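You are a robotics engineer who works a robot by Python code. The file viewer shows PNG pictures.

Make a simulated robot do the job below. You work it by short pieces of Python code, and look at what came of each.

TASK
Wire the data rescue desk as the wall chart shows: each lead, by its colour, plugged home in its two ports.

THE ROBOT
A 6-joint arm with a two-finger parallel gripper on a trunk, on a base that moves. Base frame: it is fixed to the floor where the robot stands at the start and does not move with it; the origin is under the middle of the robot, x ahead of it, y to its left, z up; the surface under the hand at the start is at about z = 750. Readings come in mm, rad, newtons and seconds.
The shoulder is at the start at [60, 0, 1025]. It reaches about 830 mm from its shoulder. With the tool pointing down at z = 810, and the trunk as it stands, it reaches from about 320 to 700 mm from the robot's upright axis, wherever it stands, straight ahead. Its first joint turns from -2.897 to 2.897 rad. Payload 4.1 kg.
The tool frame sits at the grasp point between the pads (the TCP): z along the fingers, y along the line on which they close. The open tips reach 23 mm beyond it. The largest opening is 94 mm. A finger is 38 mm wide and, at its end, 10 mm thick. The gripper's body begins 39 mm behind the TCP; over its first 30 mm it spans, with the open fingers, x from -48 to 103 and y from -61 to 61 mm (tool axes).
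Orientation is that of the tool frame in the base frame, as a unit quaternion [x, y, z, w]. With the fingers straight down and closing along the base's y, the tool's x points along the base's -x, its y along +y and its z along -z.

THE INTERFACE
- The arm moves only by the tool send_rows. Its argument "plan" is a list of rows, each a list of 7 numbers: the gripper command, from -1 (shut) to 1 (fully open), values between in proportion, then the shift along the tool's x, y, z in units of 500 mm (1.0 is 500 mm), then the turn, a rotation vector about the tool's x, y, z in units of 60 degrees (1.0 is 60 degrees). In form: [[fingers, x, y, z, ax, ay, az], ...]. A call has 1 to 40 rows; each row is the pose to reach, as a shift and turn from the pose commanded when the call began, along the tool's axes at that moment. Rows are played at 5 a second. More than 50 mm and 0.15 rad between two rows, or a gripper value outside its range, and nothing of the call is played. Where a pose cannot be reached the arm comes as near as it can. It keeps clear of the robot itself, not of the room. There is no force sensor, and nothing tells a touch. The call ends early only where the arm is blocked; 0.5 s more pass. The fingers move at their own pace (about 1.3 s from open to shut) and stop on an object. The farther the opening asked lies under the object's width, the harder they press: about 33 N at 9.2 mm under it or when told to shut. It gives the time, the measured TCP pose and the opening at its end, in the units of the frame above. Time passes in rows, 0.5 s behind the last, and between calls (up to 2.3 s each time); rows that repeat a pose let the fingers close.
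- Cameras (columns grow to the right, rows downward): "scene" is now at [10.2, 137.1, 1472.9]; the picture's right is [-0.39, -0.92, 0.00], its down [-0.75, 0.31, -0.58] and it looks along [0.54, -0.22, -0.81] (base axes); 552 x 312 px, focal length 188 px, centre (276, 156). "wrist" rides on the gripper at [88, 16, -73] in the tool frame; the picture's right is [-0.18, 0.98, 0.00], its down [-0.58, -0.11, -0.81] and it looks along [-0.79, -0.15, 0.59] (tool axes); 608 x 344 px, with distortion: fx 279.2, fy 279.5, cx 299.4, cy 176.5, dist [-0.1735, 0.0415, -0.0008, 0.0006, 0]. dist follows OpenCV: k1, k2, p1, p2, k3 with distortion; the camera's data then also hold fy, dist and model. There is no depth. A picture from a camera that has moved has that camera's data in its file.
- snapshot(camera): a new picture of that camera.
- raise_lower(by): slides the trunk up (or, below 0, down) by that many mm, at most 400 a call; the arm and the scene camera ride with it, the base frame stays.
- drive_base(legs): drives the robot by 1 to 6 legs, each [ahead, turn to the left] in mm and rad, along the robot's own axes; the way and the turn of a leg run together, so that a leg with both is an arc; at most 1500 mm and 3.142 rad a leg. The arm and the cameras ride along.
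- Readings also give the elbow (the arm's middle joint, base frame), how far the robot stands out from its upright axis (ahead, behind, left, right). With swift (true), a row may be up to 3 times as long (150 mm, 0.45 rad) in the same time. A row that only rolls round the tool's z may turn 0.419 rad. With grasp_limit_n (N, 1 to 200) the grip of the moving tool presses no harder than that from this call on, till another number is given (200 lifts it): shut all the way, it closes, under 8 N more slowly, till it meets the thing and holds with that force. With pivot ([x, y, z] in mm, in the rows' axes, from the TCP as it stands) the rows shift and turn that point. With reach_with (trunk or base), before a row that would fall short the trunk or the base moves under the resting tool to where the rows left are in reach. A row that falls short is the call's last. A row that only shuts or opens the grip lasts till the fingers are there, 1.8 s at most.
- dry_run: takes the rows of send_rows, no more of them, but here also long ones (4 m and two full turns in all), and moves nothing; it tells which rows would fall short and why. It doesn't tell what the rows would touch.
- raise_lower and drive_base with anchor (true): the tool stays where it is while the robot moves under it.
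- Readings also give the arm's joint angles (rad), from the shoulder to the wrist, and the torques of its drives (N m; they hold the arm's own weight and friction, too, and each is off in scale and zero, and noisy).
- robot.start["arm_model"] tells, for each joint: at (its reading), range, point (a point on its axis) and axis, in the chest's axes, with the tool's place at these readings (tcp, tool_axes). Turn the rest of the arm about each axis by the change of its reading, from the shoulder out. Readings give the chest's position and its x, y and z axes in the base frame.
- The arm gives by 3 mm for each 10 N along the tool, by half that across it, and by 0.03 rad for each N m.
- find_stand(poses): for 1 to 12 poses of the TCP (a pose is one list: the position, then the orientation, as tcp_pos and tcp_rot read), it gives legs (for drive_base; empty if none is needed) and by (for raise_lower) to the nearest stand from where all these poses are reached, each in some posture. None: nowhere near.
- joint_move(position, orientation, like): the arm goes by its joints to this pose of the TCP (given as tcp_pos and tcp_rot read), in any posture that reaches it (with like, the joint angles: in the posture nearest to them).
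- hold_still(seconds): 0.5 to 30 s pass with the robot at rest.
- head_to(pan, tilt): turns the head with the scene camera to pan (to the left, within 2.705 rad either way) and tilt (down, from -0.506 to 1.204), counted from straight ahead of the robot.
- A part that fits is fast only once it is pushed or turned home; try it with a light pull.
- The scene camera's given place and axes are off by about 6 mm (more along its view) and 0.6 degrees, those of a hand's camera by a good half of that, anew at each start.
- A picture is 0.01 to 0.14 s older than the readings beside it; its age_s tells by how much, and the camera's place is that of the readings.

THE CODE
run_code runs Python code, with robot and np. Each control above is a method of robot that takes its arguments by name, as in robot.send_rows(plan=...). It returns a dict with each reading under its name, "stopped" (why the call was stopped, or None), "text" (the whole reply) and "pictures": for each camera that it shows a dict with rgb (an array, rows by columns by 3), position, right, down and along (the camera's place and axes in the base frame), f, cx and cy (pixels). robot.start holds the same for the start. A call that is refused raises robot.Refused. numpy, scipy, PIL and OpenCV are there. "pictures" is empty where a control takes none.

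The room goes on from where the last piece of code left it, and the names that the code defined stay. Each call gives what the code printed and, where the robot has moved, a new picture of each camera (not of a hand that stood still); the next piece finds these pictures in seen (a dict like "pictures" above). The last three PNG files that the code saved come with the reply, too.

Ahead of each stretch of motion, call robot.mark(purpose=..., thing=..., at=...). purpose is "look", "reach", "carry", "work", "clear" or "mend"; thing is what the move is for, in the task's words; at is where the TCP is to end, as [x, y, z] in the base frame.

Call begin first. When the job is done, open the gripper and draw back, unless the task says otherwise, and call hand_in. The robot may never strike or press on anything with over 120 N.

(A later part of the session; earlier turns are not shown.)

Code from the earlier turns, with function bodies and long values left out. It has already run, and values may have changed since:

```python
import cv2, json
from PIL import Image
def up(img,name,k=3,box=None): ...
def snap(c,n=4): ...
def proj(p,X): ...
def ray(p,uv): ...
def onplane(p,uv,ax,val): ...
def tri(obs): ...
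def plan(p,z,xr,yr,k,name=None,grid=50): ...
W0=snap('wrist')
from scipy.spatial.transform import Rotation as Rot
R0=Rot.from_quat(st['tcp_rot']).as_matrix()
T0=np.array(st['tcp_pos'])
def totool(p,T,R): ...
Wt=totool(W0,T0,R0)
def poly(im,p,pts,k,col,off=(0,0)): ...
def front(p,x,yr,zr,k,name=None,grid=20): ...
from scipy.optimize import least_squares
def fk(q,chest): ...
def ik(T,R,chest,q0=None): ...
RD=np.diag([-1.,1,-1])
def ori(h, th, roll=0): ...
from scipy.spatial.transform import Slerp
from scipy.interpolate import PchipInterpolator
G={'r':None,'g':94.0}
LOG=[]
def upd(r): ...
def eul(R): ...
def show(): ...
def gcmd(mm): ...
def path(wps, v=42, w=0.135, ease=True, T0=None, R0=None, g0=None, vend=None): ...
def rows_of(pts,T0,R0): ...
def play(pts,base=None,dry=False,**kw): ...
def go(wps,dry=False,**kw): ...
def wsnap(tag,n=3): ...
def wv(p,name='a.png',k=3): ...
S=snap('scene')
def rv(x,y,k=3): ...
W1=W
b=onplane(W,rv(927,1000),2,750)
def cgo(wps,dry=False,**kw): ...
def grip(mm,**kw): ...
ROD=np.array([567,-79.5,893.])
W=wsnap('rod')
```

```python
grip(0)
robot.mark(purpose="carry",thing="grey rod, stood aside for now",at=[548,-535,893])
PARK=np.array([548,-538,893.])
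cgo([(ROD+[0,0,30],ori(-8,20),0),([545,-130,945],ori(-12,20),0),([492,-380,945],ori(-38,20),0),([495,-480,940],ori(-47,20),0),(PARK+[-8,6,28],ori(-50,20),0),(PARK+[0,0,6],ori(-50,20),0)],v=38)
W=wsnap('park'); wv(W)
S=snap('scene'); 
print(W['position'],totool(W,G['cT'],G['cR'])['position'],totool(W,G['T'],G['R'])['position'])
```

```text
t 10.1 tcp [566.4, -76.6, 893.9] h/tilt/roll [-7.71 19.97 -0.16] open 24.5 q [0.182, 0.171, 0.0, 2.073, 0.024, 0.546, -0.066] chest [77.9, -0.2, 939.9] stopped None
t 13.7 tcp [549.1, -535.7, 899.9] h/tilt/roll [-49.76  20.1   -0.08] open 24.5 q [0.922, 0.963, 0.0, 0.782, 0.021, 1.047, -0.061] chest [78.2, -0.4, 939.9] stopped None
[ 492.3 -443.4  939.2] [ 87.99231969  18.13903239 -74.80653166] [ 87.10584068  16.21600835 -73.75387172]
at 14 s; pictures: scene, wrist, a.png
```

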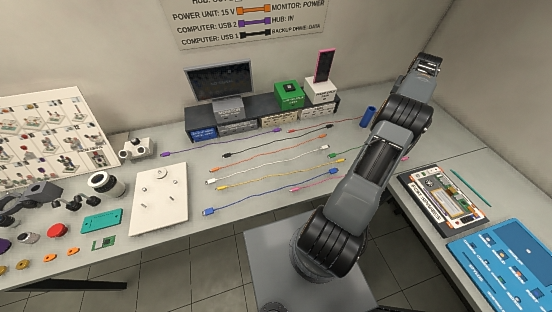

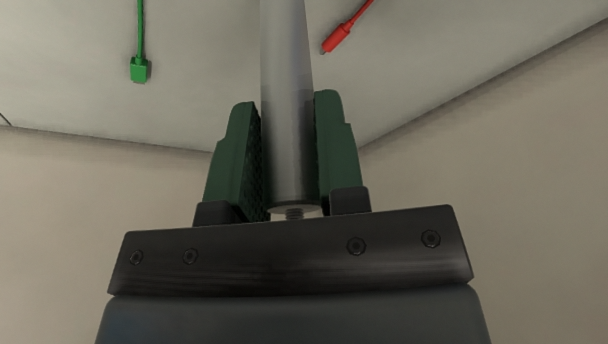

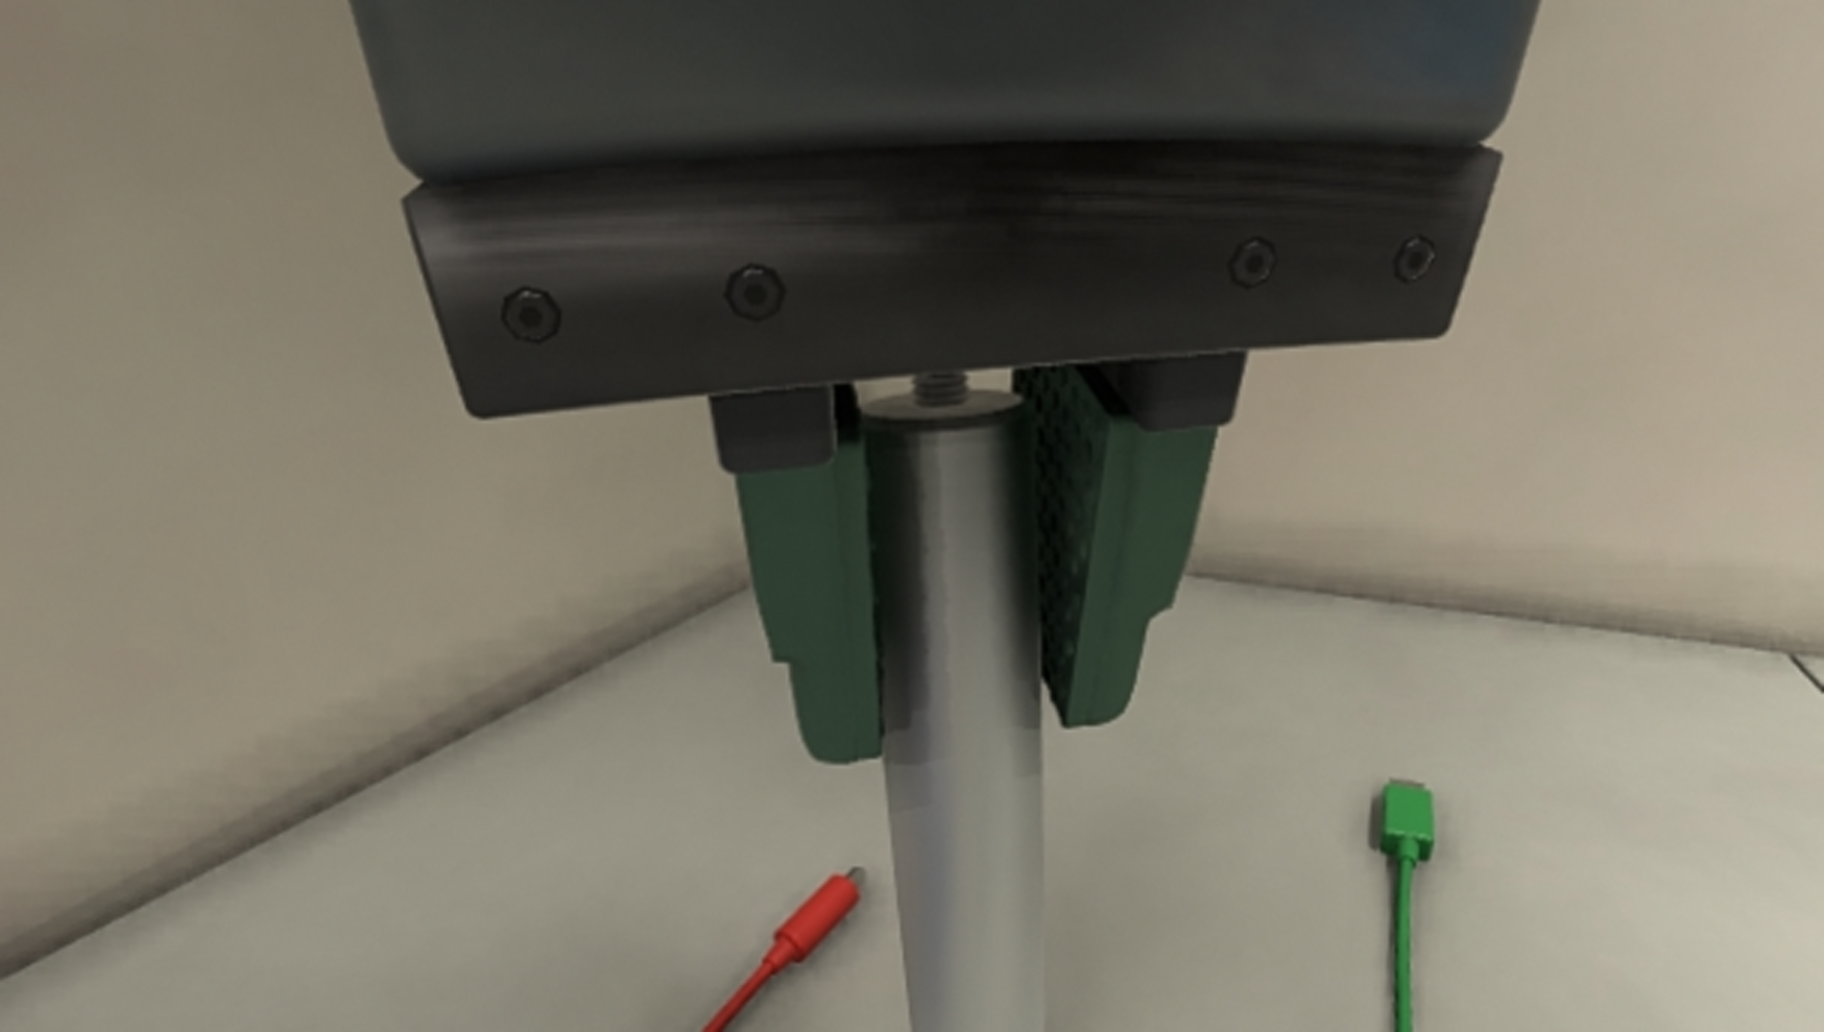

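```python
PARKZ=PARK+[0,0,-1.6]
cgo([(PARKZ,ori(-50,20),0)],v=4)
robot.mark(purpose="clear",thing="grey rod, stood aside for now",at=list(PARKZ))
grip(55)
W=wsnap('parked'); wv(W)
print(W['position'],totool(W,G['cT'],G['cR'])['position'],totool(W,G['T'],G['R'])['position'])
S2=snap('scene',6); plan(S2,755,(300,760),(-520,520),1.7,'b.png')
```

```text
t 14.6 tcp [549.6, -537.1, 892.8] h/tilt/roll [-49.76  20.1   -0.08] open 24.5 q [0.923, 0.967, 0.0, 0.794, 0.023, 1.028, -0.065] chest [78.0, -0.3, 940.0] stopped None
t 15.6 tcp [548.8, -536.7, 892.1] h/tilt/roll [-49.68  19.99   0.12] open 54.4 q [0.923, 0.969, 0.0, 0.794, 0.023, 1.03, -0.065] chest [77.9, -0.3, 939.9] stopped None
[ 492.9 -443.9  931.9] [ 87.16737683  18.27726526 -74.82553035] [ 86.88854893  17.51776894 -73.92021263]
at 16 s; pictures: scene, wrist, a.png, b.png
```

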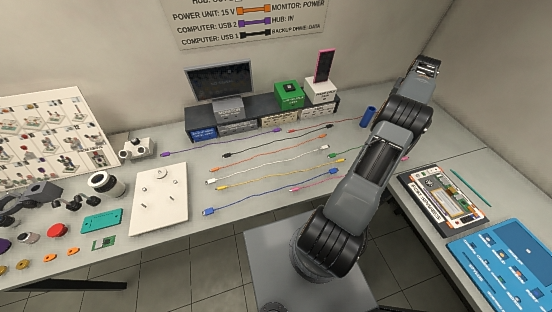

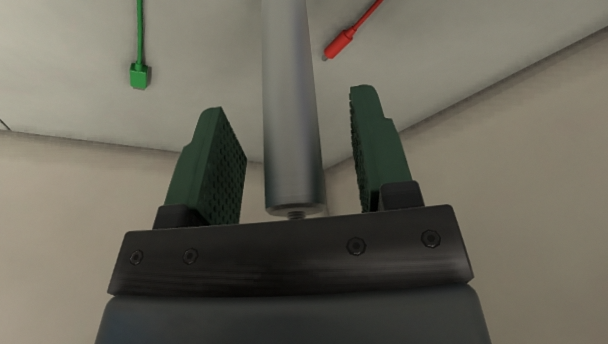

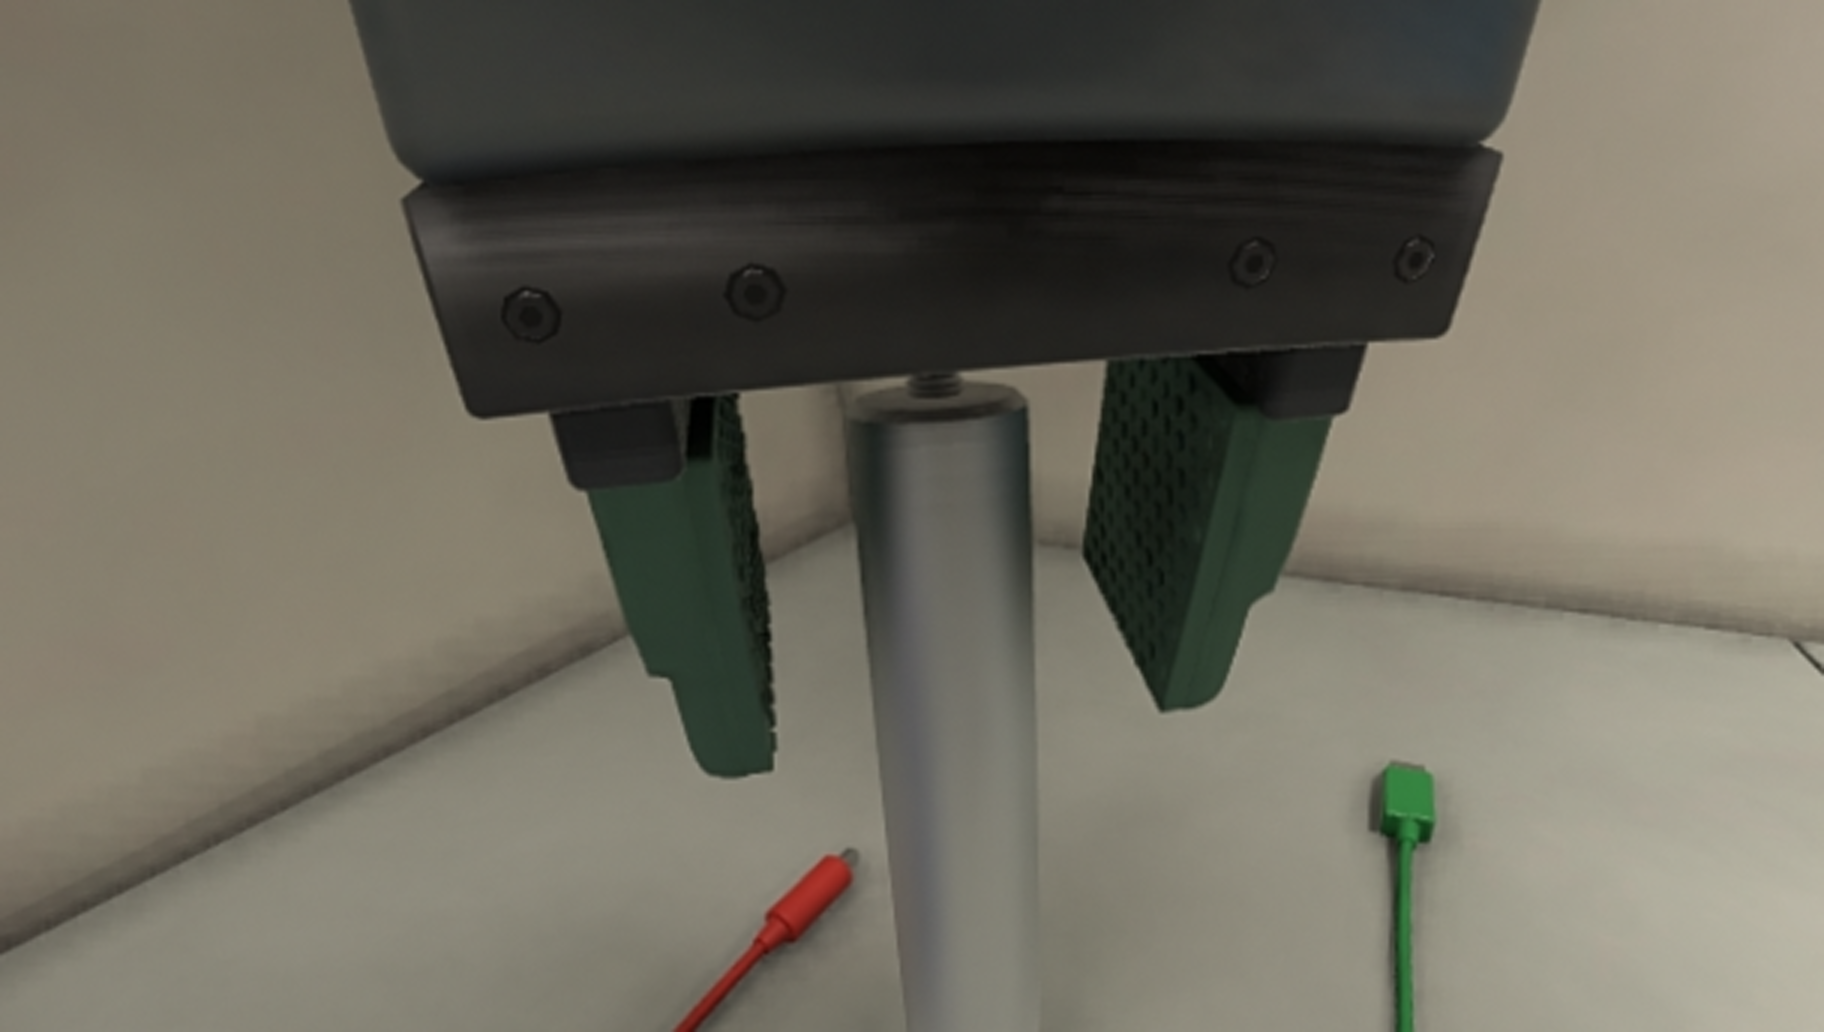

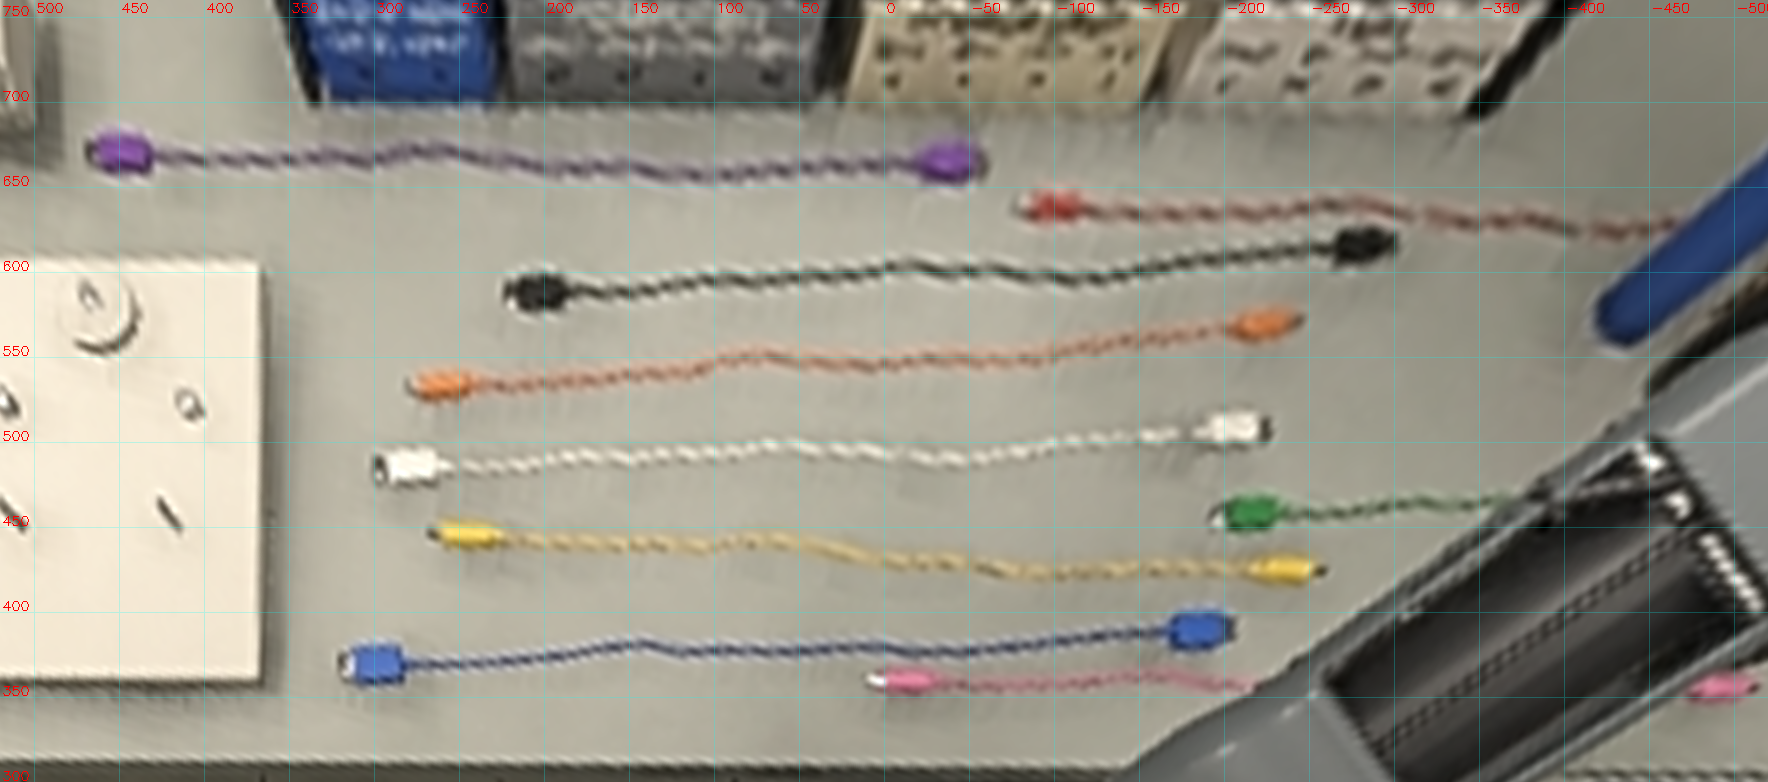

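```python
cgo([(PARKZ+[-30,36,25],ori(-50,20),55),([480,-380,985],ori(-30,15),55),([450,-50,1040],ori(35,8),45),([450,230,1050],ori(90,0),40)],dry=True)
robot.mark(purpose="reach",thing="purple lead, left plug",at=[450,230,1050])
cgo([(PARKZ+[-30,36,25],ori(-50,20),55),([480,-380,985],ori(-30,15),55),([450,-50,1040],ori(35,8),45),([450,230,1050],ori(90,0),40)],v=45)
W=wsnap('side'); 
S=snap('scene',6)
def toolbox(p,T,R,k=10,half=45,name='a.png',lines=True):
    c=proj(p,T+R@np.array([10,0,-50.])); x0,y0=int(c[0]-half*1.4),int(c[1]-half); x0=max(x0,0);y0=max(y0,0)
    im=cv2.resize(p['rgb'][y0:y0+2*half,x0:x0+int(2.8*half)],None,fx=k,fy=k,interpolation=cv2.INTER_CUBIC)
    f=lambda L:[T+R@np.array(a,float) for a in L]
    if lines:
        for y in(G['g']/2+10,):
            poly(im,p,f([[19,y,-39],[19,y,23],[-19,y,23],[-19,y,-39]]),k,(255,0,0),(x0,y0))
        poly(im,p,f([[25,57,-39],[-25,57,-39],[-25,57,-69],[25,57,-69],[25,57,-39]]),k,(0,255,255),(x0,y0))
        poly(im,p,f([[-48,57,-39],[-48,-57,-39],[-48,-57,-69],[-48,57,-69],[-48,57,-39]]),k,(255,255,0),(x0,y0))
    Image.fromarray(im).save(name)
toolbox(S,G['T'],G['R'],12,45,'a.png'); toolbox(S,G['T'],G['R'],12,45,'b.png',False)
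```

```text
every row is in reach
t 20.5 tcp [450.0, 231.6, 1050.5] h/tilt/roll [ 9.016e+01 -2.400e-01 -8.000e-02] open 40.8 q [-0.641, 0.044, 0.0, 1.703, -0.003, 1.396, -0.934] chest [77.9, -0.2, 939.9] stopped None
at 20 s; pictures: scene, wrist, a.png, b.png
```

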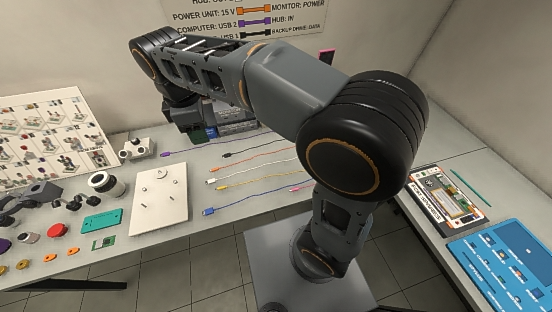

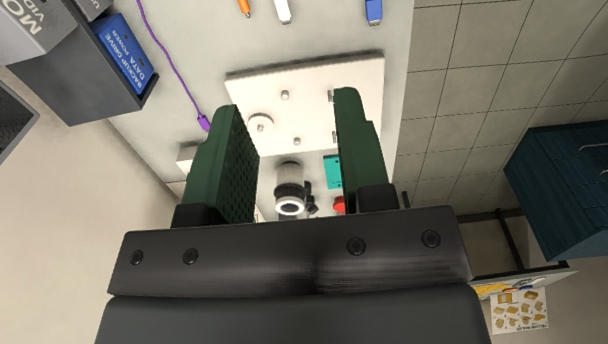

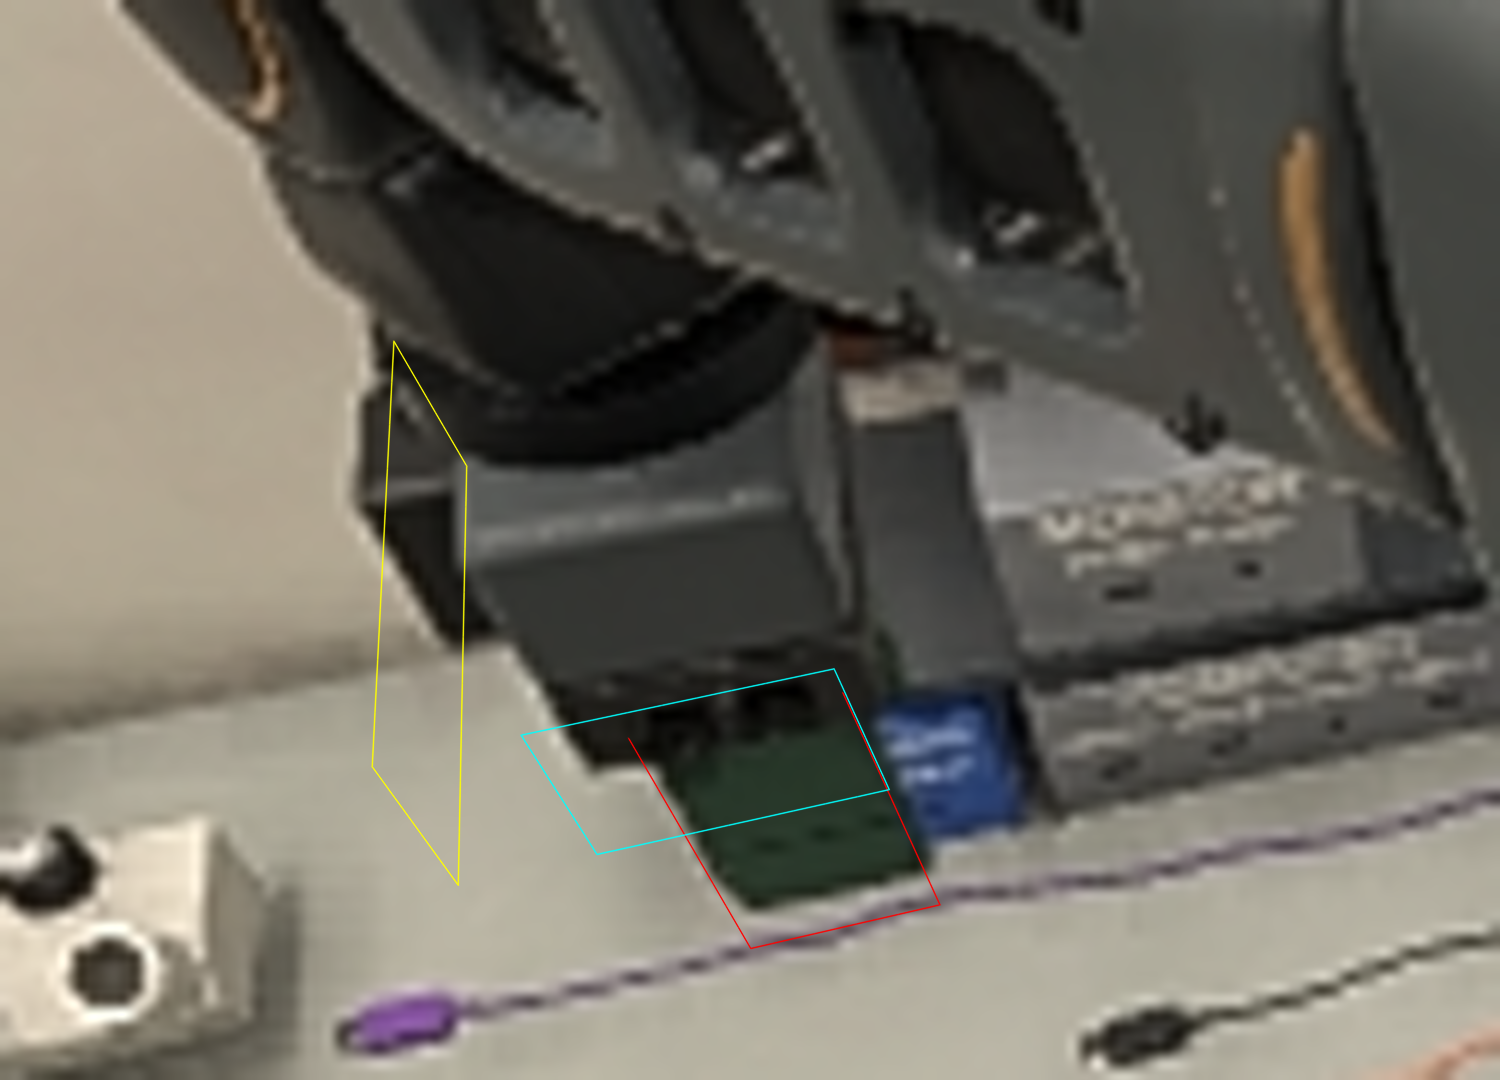

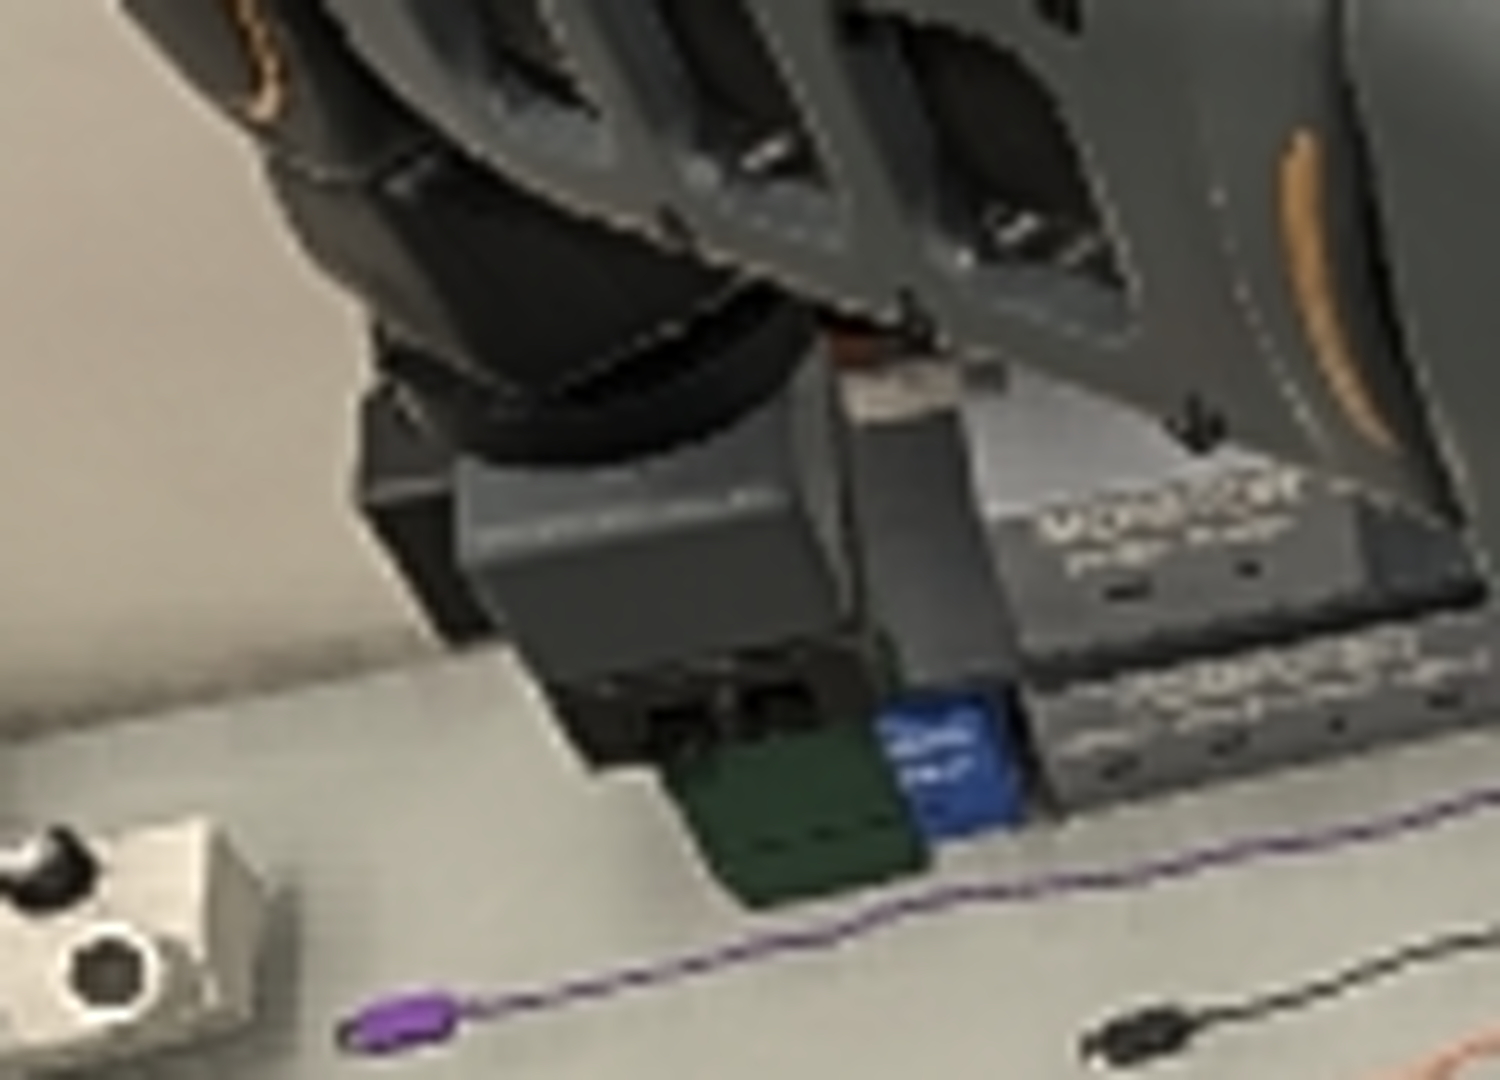

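```python
S3=S; T3,R3=G['T'].copy(),G['R'].copy()
c=proj(S3,T3+R3@np.array([10,0,-50.])); x0,y0=int(c[0]-45*1.4),int(c[1]-45)
St=totool(S3,T3,R3)
def px(x,y): return np.array([x0+x/12,y0+y/12])
# shift so that the bar's lower edge fits
off=proj(St,np.array([0,54,-39.]))-px(740,740); print('off',off)
for nm,xy,ax,val in(('bar L',(595,775),2,-39),('bar R',(885,705),2,-39),('hous bl',(545,690),1,54),('hous tl',(462,548),1,54),('hous tr',(800,490),1,54),('fing L',(750,910),2,21),('fing R',(932,868),2,21)):
    print(nm,onplane(St,px(*xy)+off,ax,val).round(1))
for ym in(15,20,25,30,35,40):
    print(ym,onplane(St,px(358,500)+off,1,ym).round(1),onplane(St,px(447,645)+off,1,ym).round(1))
for p in LOG:
    q=totool(p,p['T'],p['R']); print(p['tag'],q['position'].round(2),q['right'].round(4),q['along'].round(4))
for xy in((470,415),(1447,335),(405,200),(1500,150),(420,180),(1485,143)):
    print(xy,onplane(Wt,rv(*xy),0,25).round(1))
```

```text
off [0.31561061 5.79109017]
bar L [-24.7  54.7 -39. ]
bar R [ 25.2  53.3 -39. ]
hous bl [-24.4  54.  -59.9]
hous tl [-23.6  54.  -92. ]
hous tr [ 27.2  54.  -90. ]
fing L [-18.3  40.1  21. ]
fing R [17.7 40.2 21. ]
15 [-48.5  15.  -74.7] [-49.5  15.  -39.8]
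20 [-46.5  20.  -78.5] [-47.5  20.  -44.2]
25 [-44.5  25.  -82.3] [-45.5  25.  -48.5]
30 [-42.5  30.  -86.2] [-43.5  30.  -52.8]
35 [-40.5  35.  -90. ] [-41.5  35.  -57.2]
40 [-38.5  40.  -93.8] [-39.5  40.  -61.5]
start [ 87.83  16.52 -72.4 ] [-0.1827  0.9832 -0.0017] [-0.7925 -0.1463  0.5922]
prerod [ 88.19  16.09 -72.95] [-1.842e-01  9.828e-01 -4.000e-04] [-0.7922 -0.1482  0.5921]
rod [ 87.18  17.25 -72.17] [-1.834e-01  9.831e-01 -3.000e-04] [-0.7938 -0.148   0.5899]
park [ 87.11  16.22 -73.75] [-1.831e-01  9.831e-01 -3.000e-04] [-0.7913 -0.1471  0.5934]
parked [ 86.89  17.52 -73.92] [-0.1841  0.9829  0.0019] [-0.7935 -0.1498  0.59  ]
side [ 87.66  18.14 -72.65] [-1.827e-01  9.832e-01  1.000e-04] [-0.7931 -0.1474  0.591 ]
(470, 415) [ 25.   43.1 -39.6]
(1447, 335) [ 25.  -49.3 -39.3]
(405, 200) [ 25.   42.9 -57.6]
(1500, 150) [ 25.  -48.6 -58.2]
(420, 180) [ 25.   41.5 -58.9]
(1485, 143) [ 25.  -46.6 -58.8]
at 20 s; pictures: none, as the robot has not moved
```

```python
off=proj(St,np.array([0,46,-39.]))-px(740,740); print('off',off)
for nm,xy,ax,val in(('bar L',(595,775),2,-39),('bar R',(885,705),2,-39),('hous bl',(545,690),1,46),('hous tl',(462,548),1,46),('hous tr',(800,490),1,46),('fing L',(750,910),2,21),('fing R',(932,868),2,21)):
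    print(nm,onplane(St,px(*xy)+off,ax,val).round(1))
for ym in(10,15,20,25,30,35,40):
    print(ym,onplane(St,px(358,500)+off,1,ym).round(1),onplane(St,px(447,645)+off,1,ym).round(1))
g=S3['rgb'][70:150,150:220].astype(float)
g=np.clip((g/255)**0.5*330-40,0,255).astype(np.uint8)
up(g,'a.png',14)
```

```text
off [0.10824267 3.11117499]
bar L [-24.9  46.8 -39. ]
bar R [ 25.5  45.2 -39. ]
hous bl [-24.8  46.  -59.7]
hous tl [-24.1  46.  -91.8]
hous tr [ 27.3  46.  -89.9]
fing L [-18.3  31.5  21. ]
fing R [18.1 31.5 21. ]
10 [-47.8  10.  -77.4] [-48.6  10.  -43. ]
15 [-45.8  15.  -81.1] [-46.7  15.  -47.2]
20 [-43.9  20.  -84.8] [-44.7  20.  -51.4]
25 [-41.9  25.  -88.6] [-42.8  25.  -55.7]
30 [-40.   30.  -92.3] [-40.8  30.  -59.9]
35 [-38.   35.  -96.1] [-38.8  35.  -64.1]
40 [-36.1  40.  -99.8] [-36.9  40.  -68.3]
at 20 s; pictures: a.png
```

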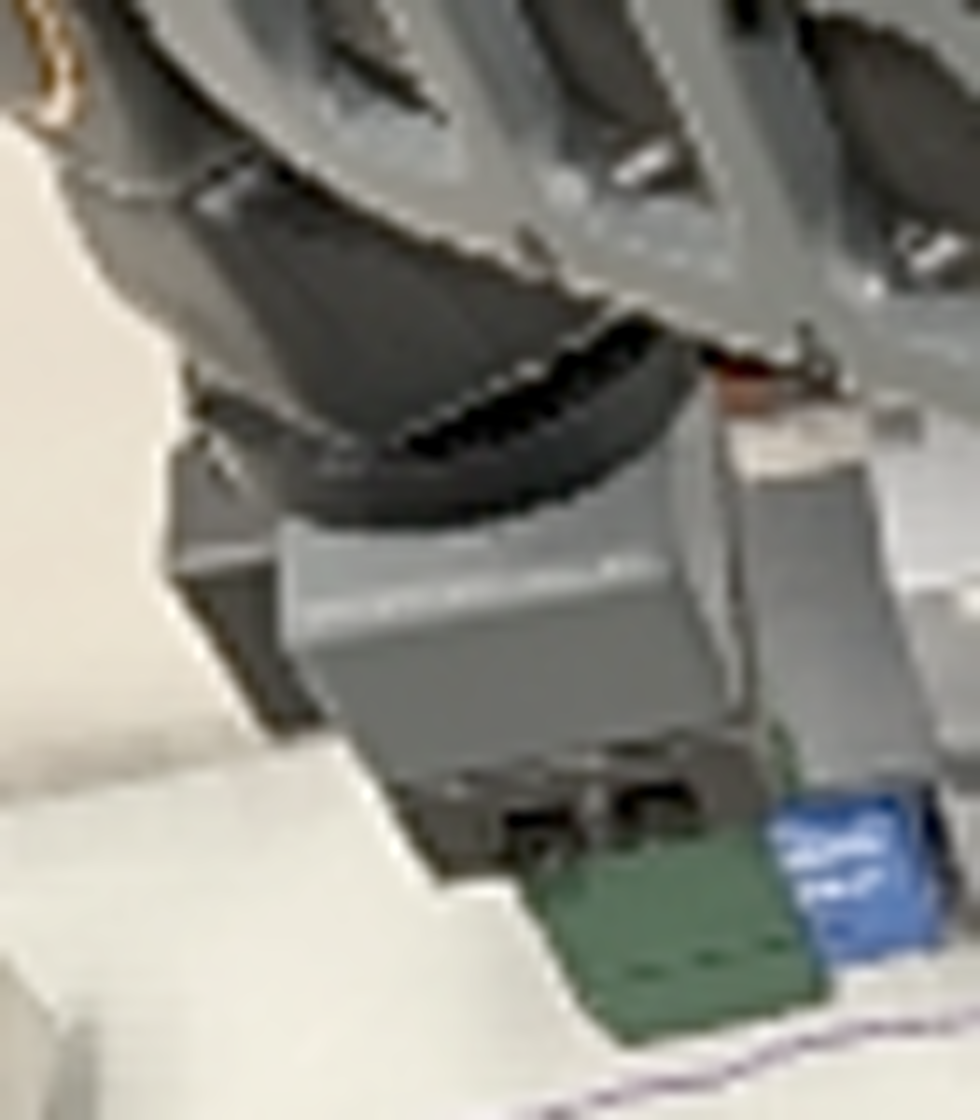

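```python
PORT={'bk_data':(291,0,'u'),'bk_pow':(250,0,'b'),'c_usb1':(185,0,'u'),'c_vid':(144,0,'v'),'c_pow':(103,0,'b'),'c_usb2':(62,0,'u'),
'p12':(-6,0,'b'),'p19':(-47,0,'b'),'p15':(-88,0,'b'),'p5':(-129,0,'b'),'h_pow':(-202,0,'b'),'h_in':(-243,0,'u'),'h_out1':(-284,0,'u'),'h_out2':(-325,0,'u'),
'm_vid':(164,1,'v'),'m_pow':(123,1,'b'),'chip':(-127,1,'u'),'dock':(-279,1,'u')}
PW={n:np.array([693.,y,768. if t==0 else 849.]) for n,(y,t,k) in PORT.items()}
HW={'u':(6.8,3.0),'v':(7.6,3.0),'b':(3.2,3.2)}
def rect(p,c,hw,hh,k):
    zs=c[2]+np.arange(hh,-hh-1e-6,-1/k); ys=c[1]+np.arange(hw,-hw-1e-6,-1/k)
    Z,Y=np.meshgrid(zs,ys,indexing='ij'); P=np.stack([np.full_like(Z,c[0]),Y,Z],-1)
    uv=proj(p,P).astype(np.float32)-0.5
    ok=(uv[...,0].min()>=0)&(uv[...,0].max()<p['rgb'].shape[1]-1)&(uv[...,1].min()>=0)&(uv[...,1].max()<p['rgb'].shape[0]-1)&((c-p['position'])@p['along']>30)
    return cv2.remap(p['rgb'].astype(np.float32),uv[...,0],uv[...,1],cv2.INTER_LINEAR),Y,Z,ok
def findport(p,n,c=None,srch=7):
    c=(PW[n] if c is None else c).copy(); a,b=HW[PORT[n][2]]; k=6
    im,Y,Z,ok=rect(p,c,a+3+srch,b+3+srch,k)
    if not ok: return None
    g=im.sum(-1)
    yy,zz=np.meshgrid(np.arange(-(a+3),a+3+1e-6,1/k),np.arange(-(b+3),b+3+1e-6,1/k))
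    t=((yy**2+zz**2<a*a) if PORT[n][2]=='b' else (abs(yy)<a)&(abs(zz)<b)).astype(np.float32)
    t=cv2.GaussianBlur(-t,(0,0),3)
    m=cv2.matchTemplate(g,t,cv2.TM_CCOEFF_NORMED); j,i=np.unravel_index(m.argmax(),m.shape); sc=m.max()
    sub=g[j:j+t.shape[0],i:i+t.shape[1]]; Ys=Y[j:j+t.shape[0],i:i+t.shape[1]];Zs=Z[j:j+t.shape[0],i:i+t.shape[1]]
    bg=np.median(sub[t>-0.003]); fg=np.median(sub[t<-0.9])
    w=np.clip(((bg-sub)/(bg-fg+1e-6)-0.2)/0.6,0,1)
    if w.sum()<=0: return None
    X=np.array([c[0],(w*Ys).sum()/w.sum(),(w*Zs).sum()/w.sum()])
    sy=np.sqrt((w*(Ys-X[1])**2).sum()/w.sum()); sz=np.sqrt((w*(Zs-X[2])**2).sum()/w.sum())
    f=4 if PORT[n][2]=='b' else np.sqrt(12)
    return dict(X=X,uv=proj(p,X),sc=sc,size=(sy*f,sz*f),area=w.sum()/k/k)
for p in LOG:
    print(p['tag'])
    for n in PORT:
        d=findport(p,n)
        if d and d['sc']>0.7: print('  ',n,d['X'].round(1),round(float(d['sc']),2),np.round(d['size'],1))
Image.fromarray(np.vstack([front(LOG[i],693,(-390,370),(740,900),2.4) for i in(1,2,5)])).save('a.png')
```

```text
start
   bk_data [693.  283.7 772.1] 0.92 [12.1  6.6]
   bk_pow [693.  243.6 771.8] 0.89 [7.4 8. ]
   c_usb1 [693.  178.5 771.3] 0.93 [13.1  6.8]
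   c_vid [693.  138.3 771.1] 0.94 [14.4  6.6]
   c_pow [693.   97.8 770.6] 0.92 [7. 8.]
   c_usb2 [693.   56.9 770.6] 0.92 [12.7  7.2]
   h_pow [ 693.  -203.2  769.1] 0.91 [7.2 8.5]
   h_in [ 693.  -244.3  768.9] 0.93 [13.2  7. ]
   h_out1 [ 693.  -285.6  768.7] 0.94 [13.5  7.2]
   h_out2 [ 693.  -326.9  768.5] 0.93 [13.2  6.9]
   m_vid [693.  158.3 852.9] 0.96 [14.7  6.2]
   m_pow [693.  117.7 852.8] 0.95 [7.4 6.8]
   dock [ 693.  -280.6  851.4] 0.96 [13.5  6.5]
prerod
   c_usb1 [693.  184.1 771.5] 0.96 [12.8  5.6]
   c_vid [693.  143.2 771.2] 0.98 [14.6  5.7]
   c_pow [693.  102.5 770.9] 0.98 [6.1 6.4]
   c_usb2 [693.   61.2 770.4] 0.98 [13.   5.8]
   p12 [693.   -8.  769.9] 0.97 [7.1 6.9]
   p19 [693.  -49.3 769.6] 0.97 [7.  7.1]
   p15 [693.  -90.  769.3] 0.92 [5.  7.4]
   h_pow [ 693.  -203.   768.4] 0.95 [7.3 7.1]
   h_in [ 693.  -244.9  768.1] 0.97 [13.7  6.3]
   h_out1 [ 693.  -287.2  767.7] 0.96 [14.1  6.4]
   m_vid [693.  163.2 853.5] 0.99 [14.6  5.7]
   m_pow [693.  122.5 853.3] 0.99 [6.4 6.1]
rod
   c_vid [693.  144.7 771.9] 0.97 [14.5  5.4]
   c_pow [693.  104.  771.7] 0.98 [6.1 6. ]
   c_usb2 [693.   63.1 771.3] 0.96 [12.7  5.2]
   p12 [693.   -6.  770.9] 0.99 [6.9 6.7]
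   p19 [693.  -47.4 770.6] 0.97 [7.1 7. ]
   p15 [693.  -88.8 770.3] 0.98 [7. 7.]
   h_in [ 693.  -242.8  769.4] 0.97 [14.1  6.3]
   h_out1 [ 693.  -284.9  769.1] 0.97 [13.9  6.3]
   h_out2 [ 693.  -327.3  769. ] 0.97 [14.2  6.3]
   m_pow [693.  124.  853.8] 0.99 [6.2 6.3]
   dock [ 693.  -280.3  852.8] 0.98 [14.   6.3]
park
parked
side
   bk_data [693.  297.9 772.6] 0.92 [12.1  6.1]
   bk_pow [693.  257.4 771.8] 0.93 [6.2 7. ]
at 20 s; pictures: a.png
```

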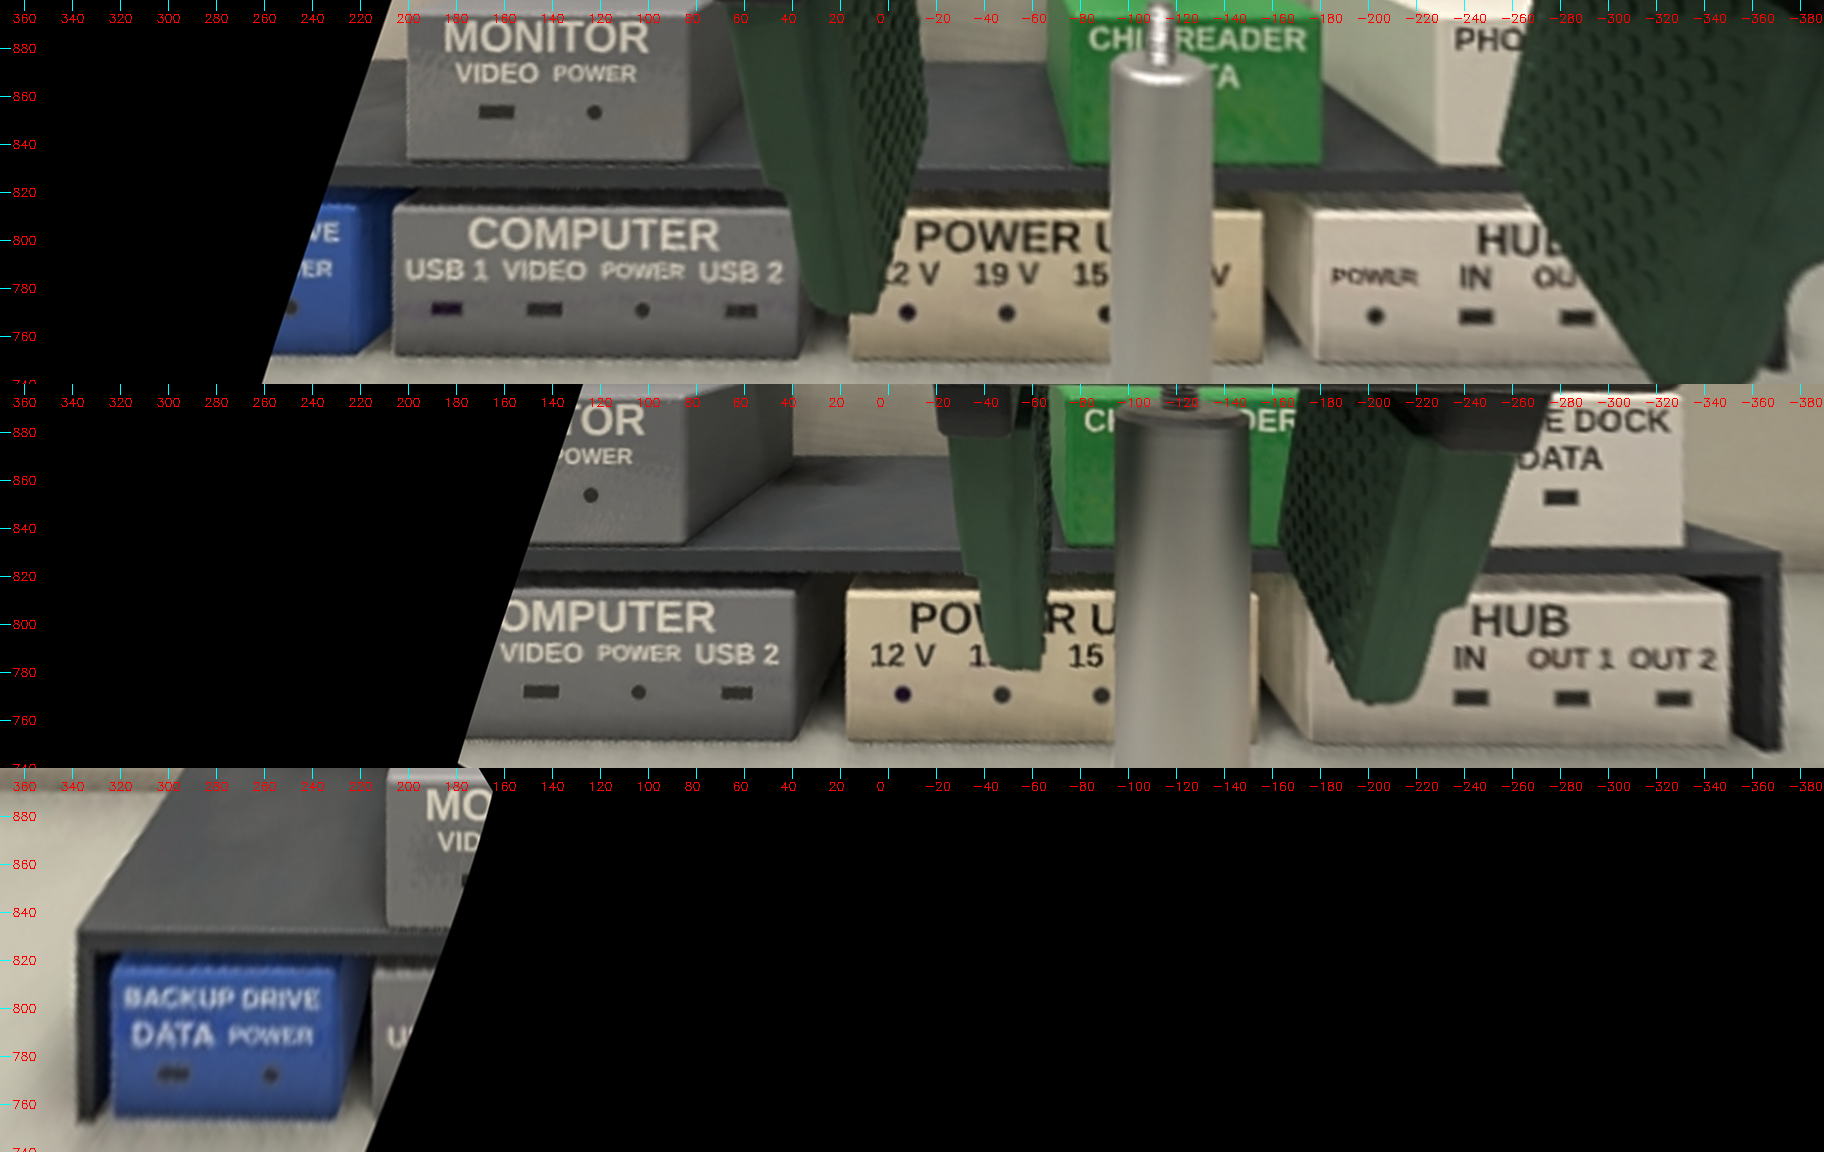

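```python
def camR(p): return np.stack([p['right'],p['down'],p['along']],1)
def mkcam(p,pos,Rc):
    q=dict(p); q['position']=pos; q['right'],q['down'],q['along']=Rc[:,0],Rc[:,1],Rc[:,2]; return q
def nominal():
    ps=[totool(p,p['T'],p['R']) for p in LOG]
    return np.mean([q['position'] for q in ps],0),Rot.from_matrix(np.array([camR(q) for q in ps])).mean().as_matrix()
M0t,M0R=nominal()
def toolpose(p):
    R2=Rot.from_matrix(camR(p)).as_matrix()@M0R.T
    R=Rot.from_matrix(np.array([R2,p['R']])).mean().as_matrix()
    T=(p['T']+p['position']-R@M0t)/2
    return T,R
OBS=[] # (picture index, port, uv)
for i,p in enumerate(LOG):
    for n in PORT:
        d=findport(p,n)
        if d and d['sc']>0.9 and not(p['tag']=='prerod' and n=='p15'): OBS.append((i,n,d['uv']))
FING=[(94.2,-1,1,rv(1281,688)),(94.2,-1,-1,rv(1186,541)),(94.2,1,1,rv(631,787)),(54.4,1,1,rv(772,770)),(54.4,-1,1,rv(1162,712)),(54.4,-1,-1,rv(1084,552)),(50.1,1,1,rv(787,768)),(50.1,-1,1,rv(1152,714)),(50.1,-1,-1,rv(1073,556))]
NM=list(PORT)
CAL={}
def ba(verbose=True):
    global M0t,M0R
    M0t,M0R=nominal()
    idx=sorted({o[0] for o in OBS}); tp={i:toolpose(LOG[i]) for i in idx}
    def unpack(x):
        Mt=M0t+x[:3]; MR=Rot.from_rotvec(x[3:6]/1000).as_matrix()@M0R
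        x0,sl,du,zl,zu=x[6:11]; ys=x[11:29]
        P={n:np.array([693+x0+sl/1000*(PORT[n][0]+ys[j])+du*PORT[n][1],PORT[n][0]+ys[j],(770+zl) if PORT[n][1]==0 else 852+zu]) for j,n in enumerate(NM)}
        return Mt,MR,P,x[29:32],{i:x[32+6*k:38+6*k] for k,i in enumerate(idx)}
    def f(x,split=False):
        Mt,MR,P,fg,dp=unpack(x); cams={}
        for i in idx:
            T,R=tp[i]; T=T+dp[i][:3]; R=Rot.from_rotvec(dp[i][3:]/1000).as_matrix()@R
            cams[i]=mkcam(LOG[i],T+R@Mt,R@MR)
        a=np.array([proj(cams[i],P[n])-uv for i,n,uv in OBS]).ravel()/0.15
        ct=mkcam(LOG[0],Mt,MR)
        b=np.array([proj(ct,np.array([sx*(19+fg[0]),sy*(o/2+fg[2]),23+fg[1]]))-uv for o,sy,sx,uv in FING]).ravel()/0.7
        if split: return a*0.15,b*0.7,cams
        pr=[x[:3]/3,x[3:6]/7,x[6:11]/10,x[11:29]/10,fg/[0.7,0.7,0.5]]+[np.r_[dp[i][:3]/0.45,dp[i][3:]/1.3] for i in idx]
        return np.concatenate([a,b]+pr)
    s=least_squares(f,np.zeros(32+6*len(idx)))
    Mt,MR,P,fg,dp=unpack(s.x); a,b,cams=f(s.x,True)
    sd=np.sqrt(np.diag(np.linalg.inv(s.jac.T@s.jac)))
    CAL.update(Mt=Mt,MR=MR,cams=cams,dp=dp); PW.update(P)
    if verbose:
        print('mount',Mt.round(2),s.x[:6].round(2),'sd',sd[:6].round(2)); print('face',s.x[6:11].round(2),sd[6:11].round(2),'fing',fg.round(2))
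        print('rms',a.std().round(3),b.std().round(2),'pose corr rms',np.array(list(dp.values())).std(0).round(2))
    return s
s=ba()
for n in PW: print(n,PW[n].round(1))
def cal(p):
    T,R=toolpose(p); return mkcam(p,T+R@CAL['Mt'],R@CAL['MR'])
Image.fromarray(np.vstack([front(CAL['cams'][i],PW['p12'][0],(-120,120),(740,850),7,grid=10) for i in(2,)])).save('a.png')
plan(CAL['cams'][2],755,(630,700),(-90,10),14,'b.png',10)
```

```text
mount [ 89.9   19.34 -73.02] [ 2.42  2.38 -0.04 -3.63  0.42 -9.59] sd [0.55 0.26 0.73 0.99 1.96 1.69]
face [-3.78  0.98  0.04  0.52  0.8 ] [0.7  1.89 0.42 0.94 0.9 ] fing [-0.52 -0.06  1.12]
rms 0.034 0.4 pose corr rms [0.06 0.18 0.15 0.18 0.17 0.69]
bk_data [689.5 298.1 770.5]
bk_pow [689.5 257.3 770.5]
c_usb1 [689.4 190.9 770.5]
c_vid [689.4 149.8 770.5]
c_pow [689.3 108.8 770.5]
c_usb2 [689.3  67.5 770.5]
p12 [689.2  -1.6 770.5]
p19 [689.2 -42.8 770.5]
p15 [689.1 -83.9 770.5]
p5 [ 689.1 -129.   770.5]
h_pow [ 689.  -194.3  770.5]
h_in [ 689.  -235.4  770.5]
h_out1 [ 688.9 -276.5  770.5]
h_out2 [ 688.9 -317.7  770.5]
m_vid [689.4 169.9 852.8]
m_pow [689.4 128.8 852.8]
chip [ 689.1 -127.   852.8]
dock [ 689.  -271.9  852.8]
at 20 s; pictures: a.png, b.png
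```

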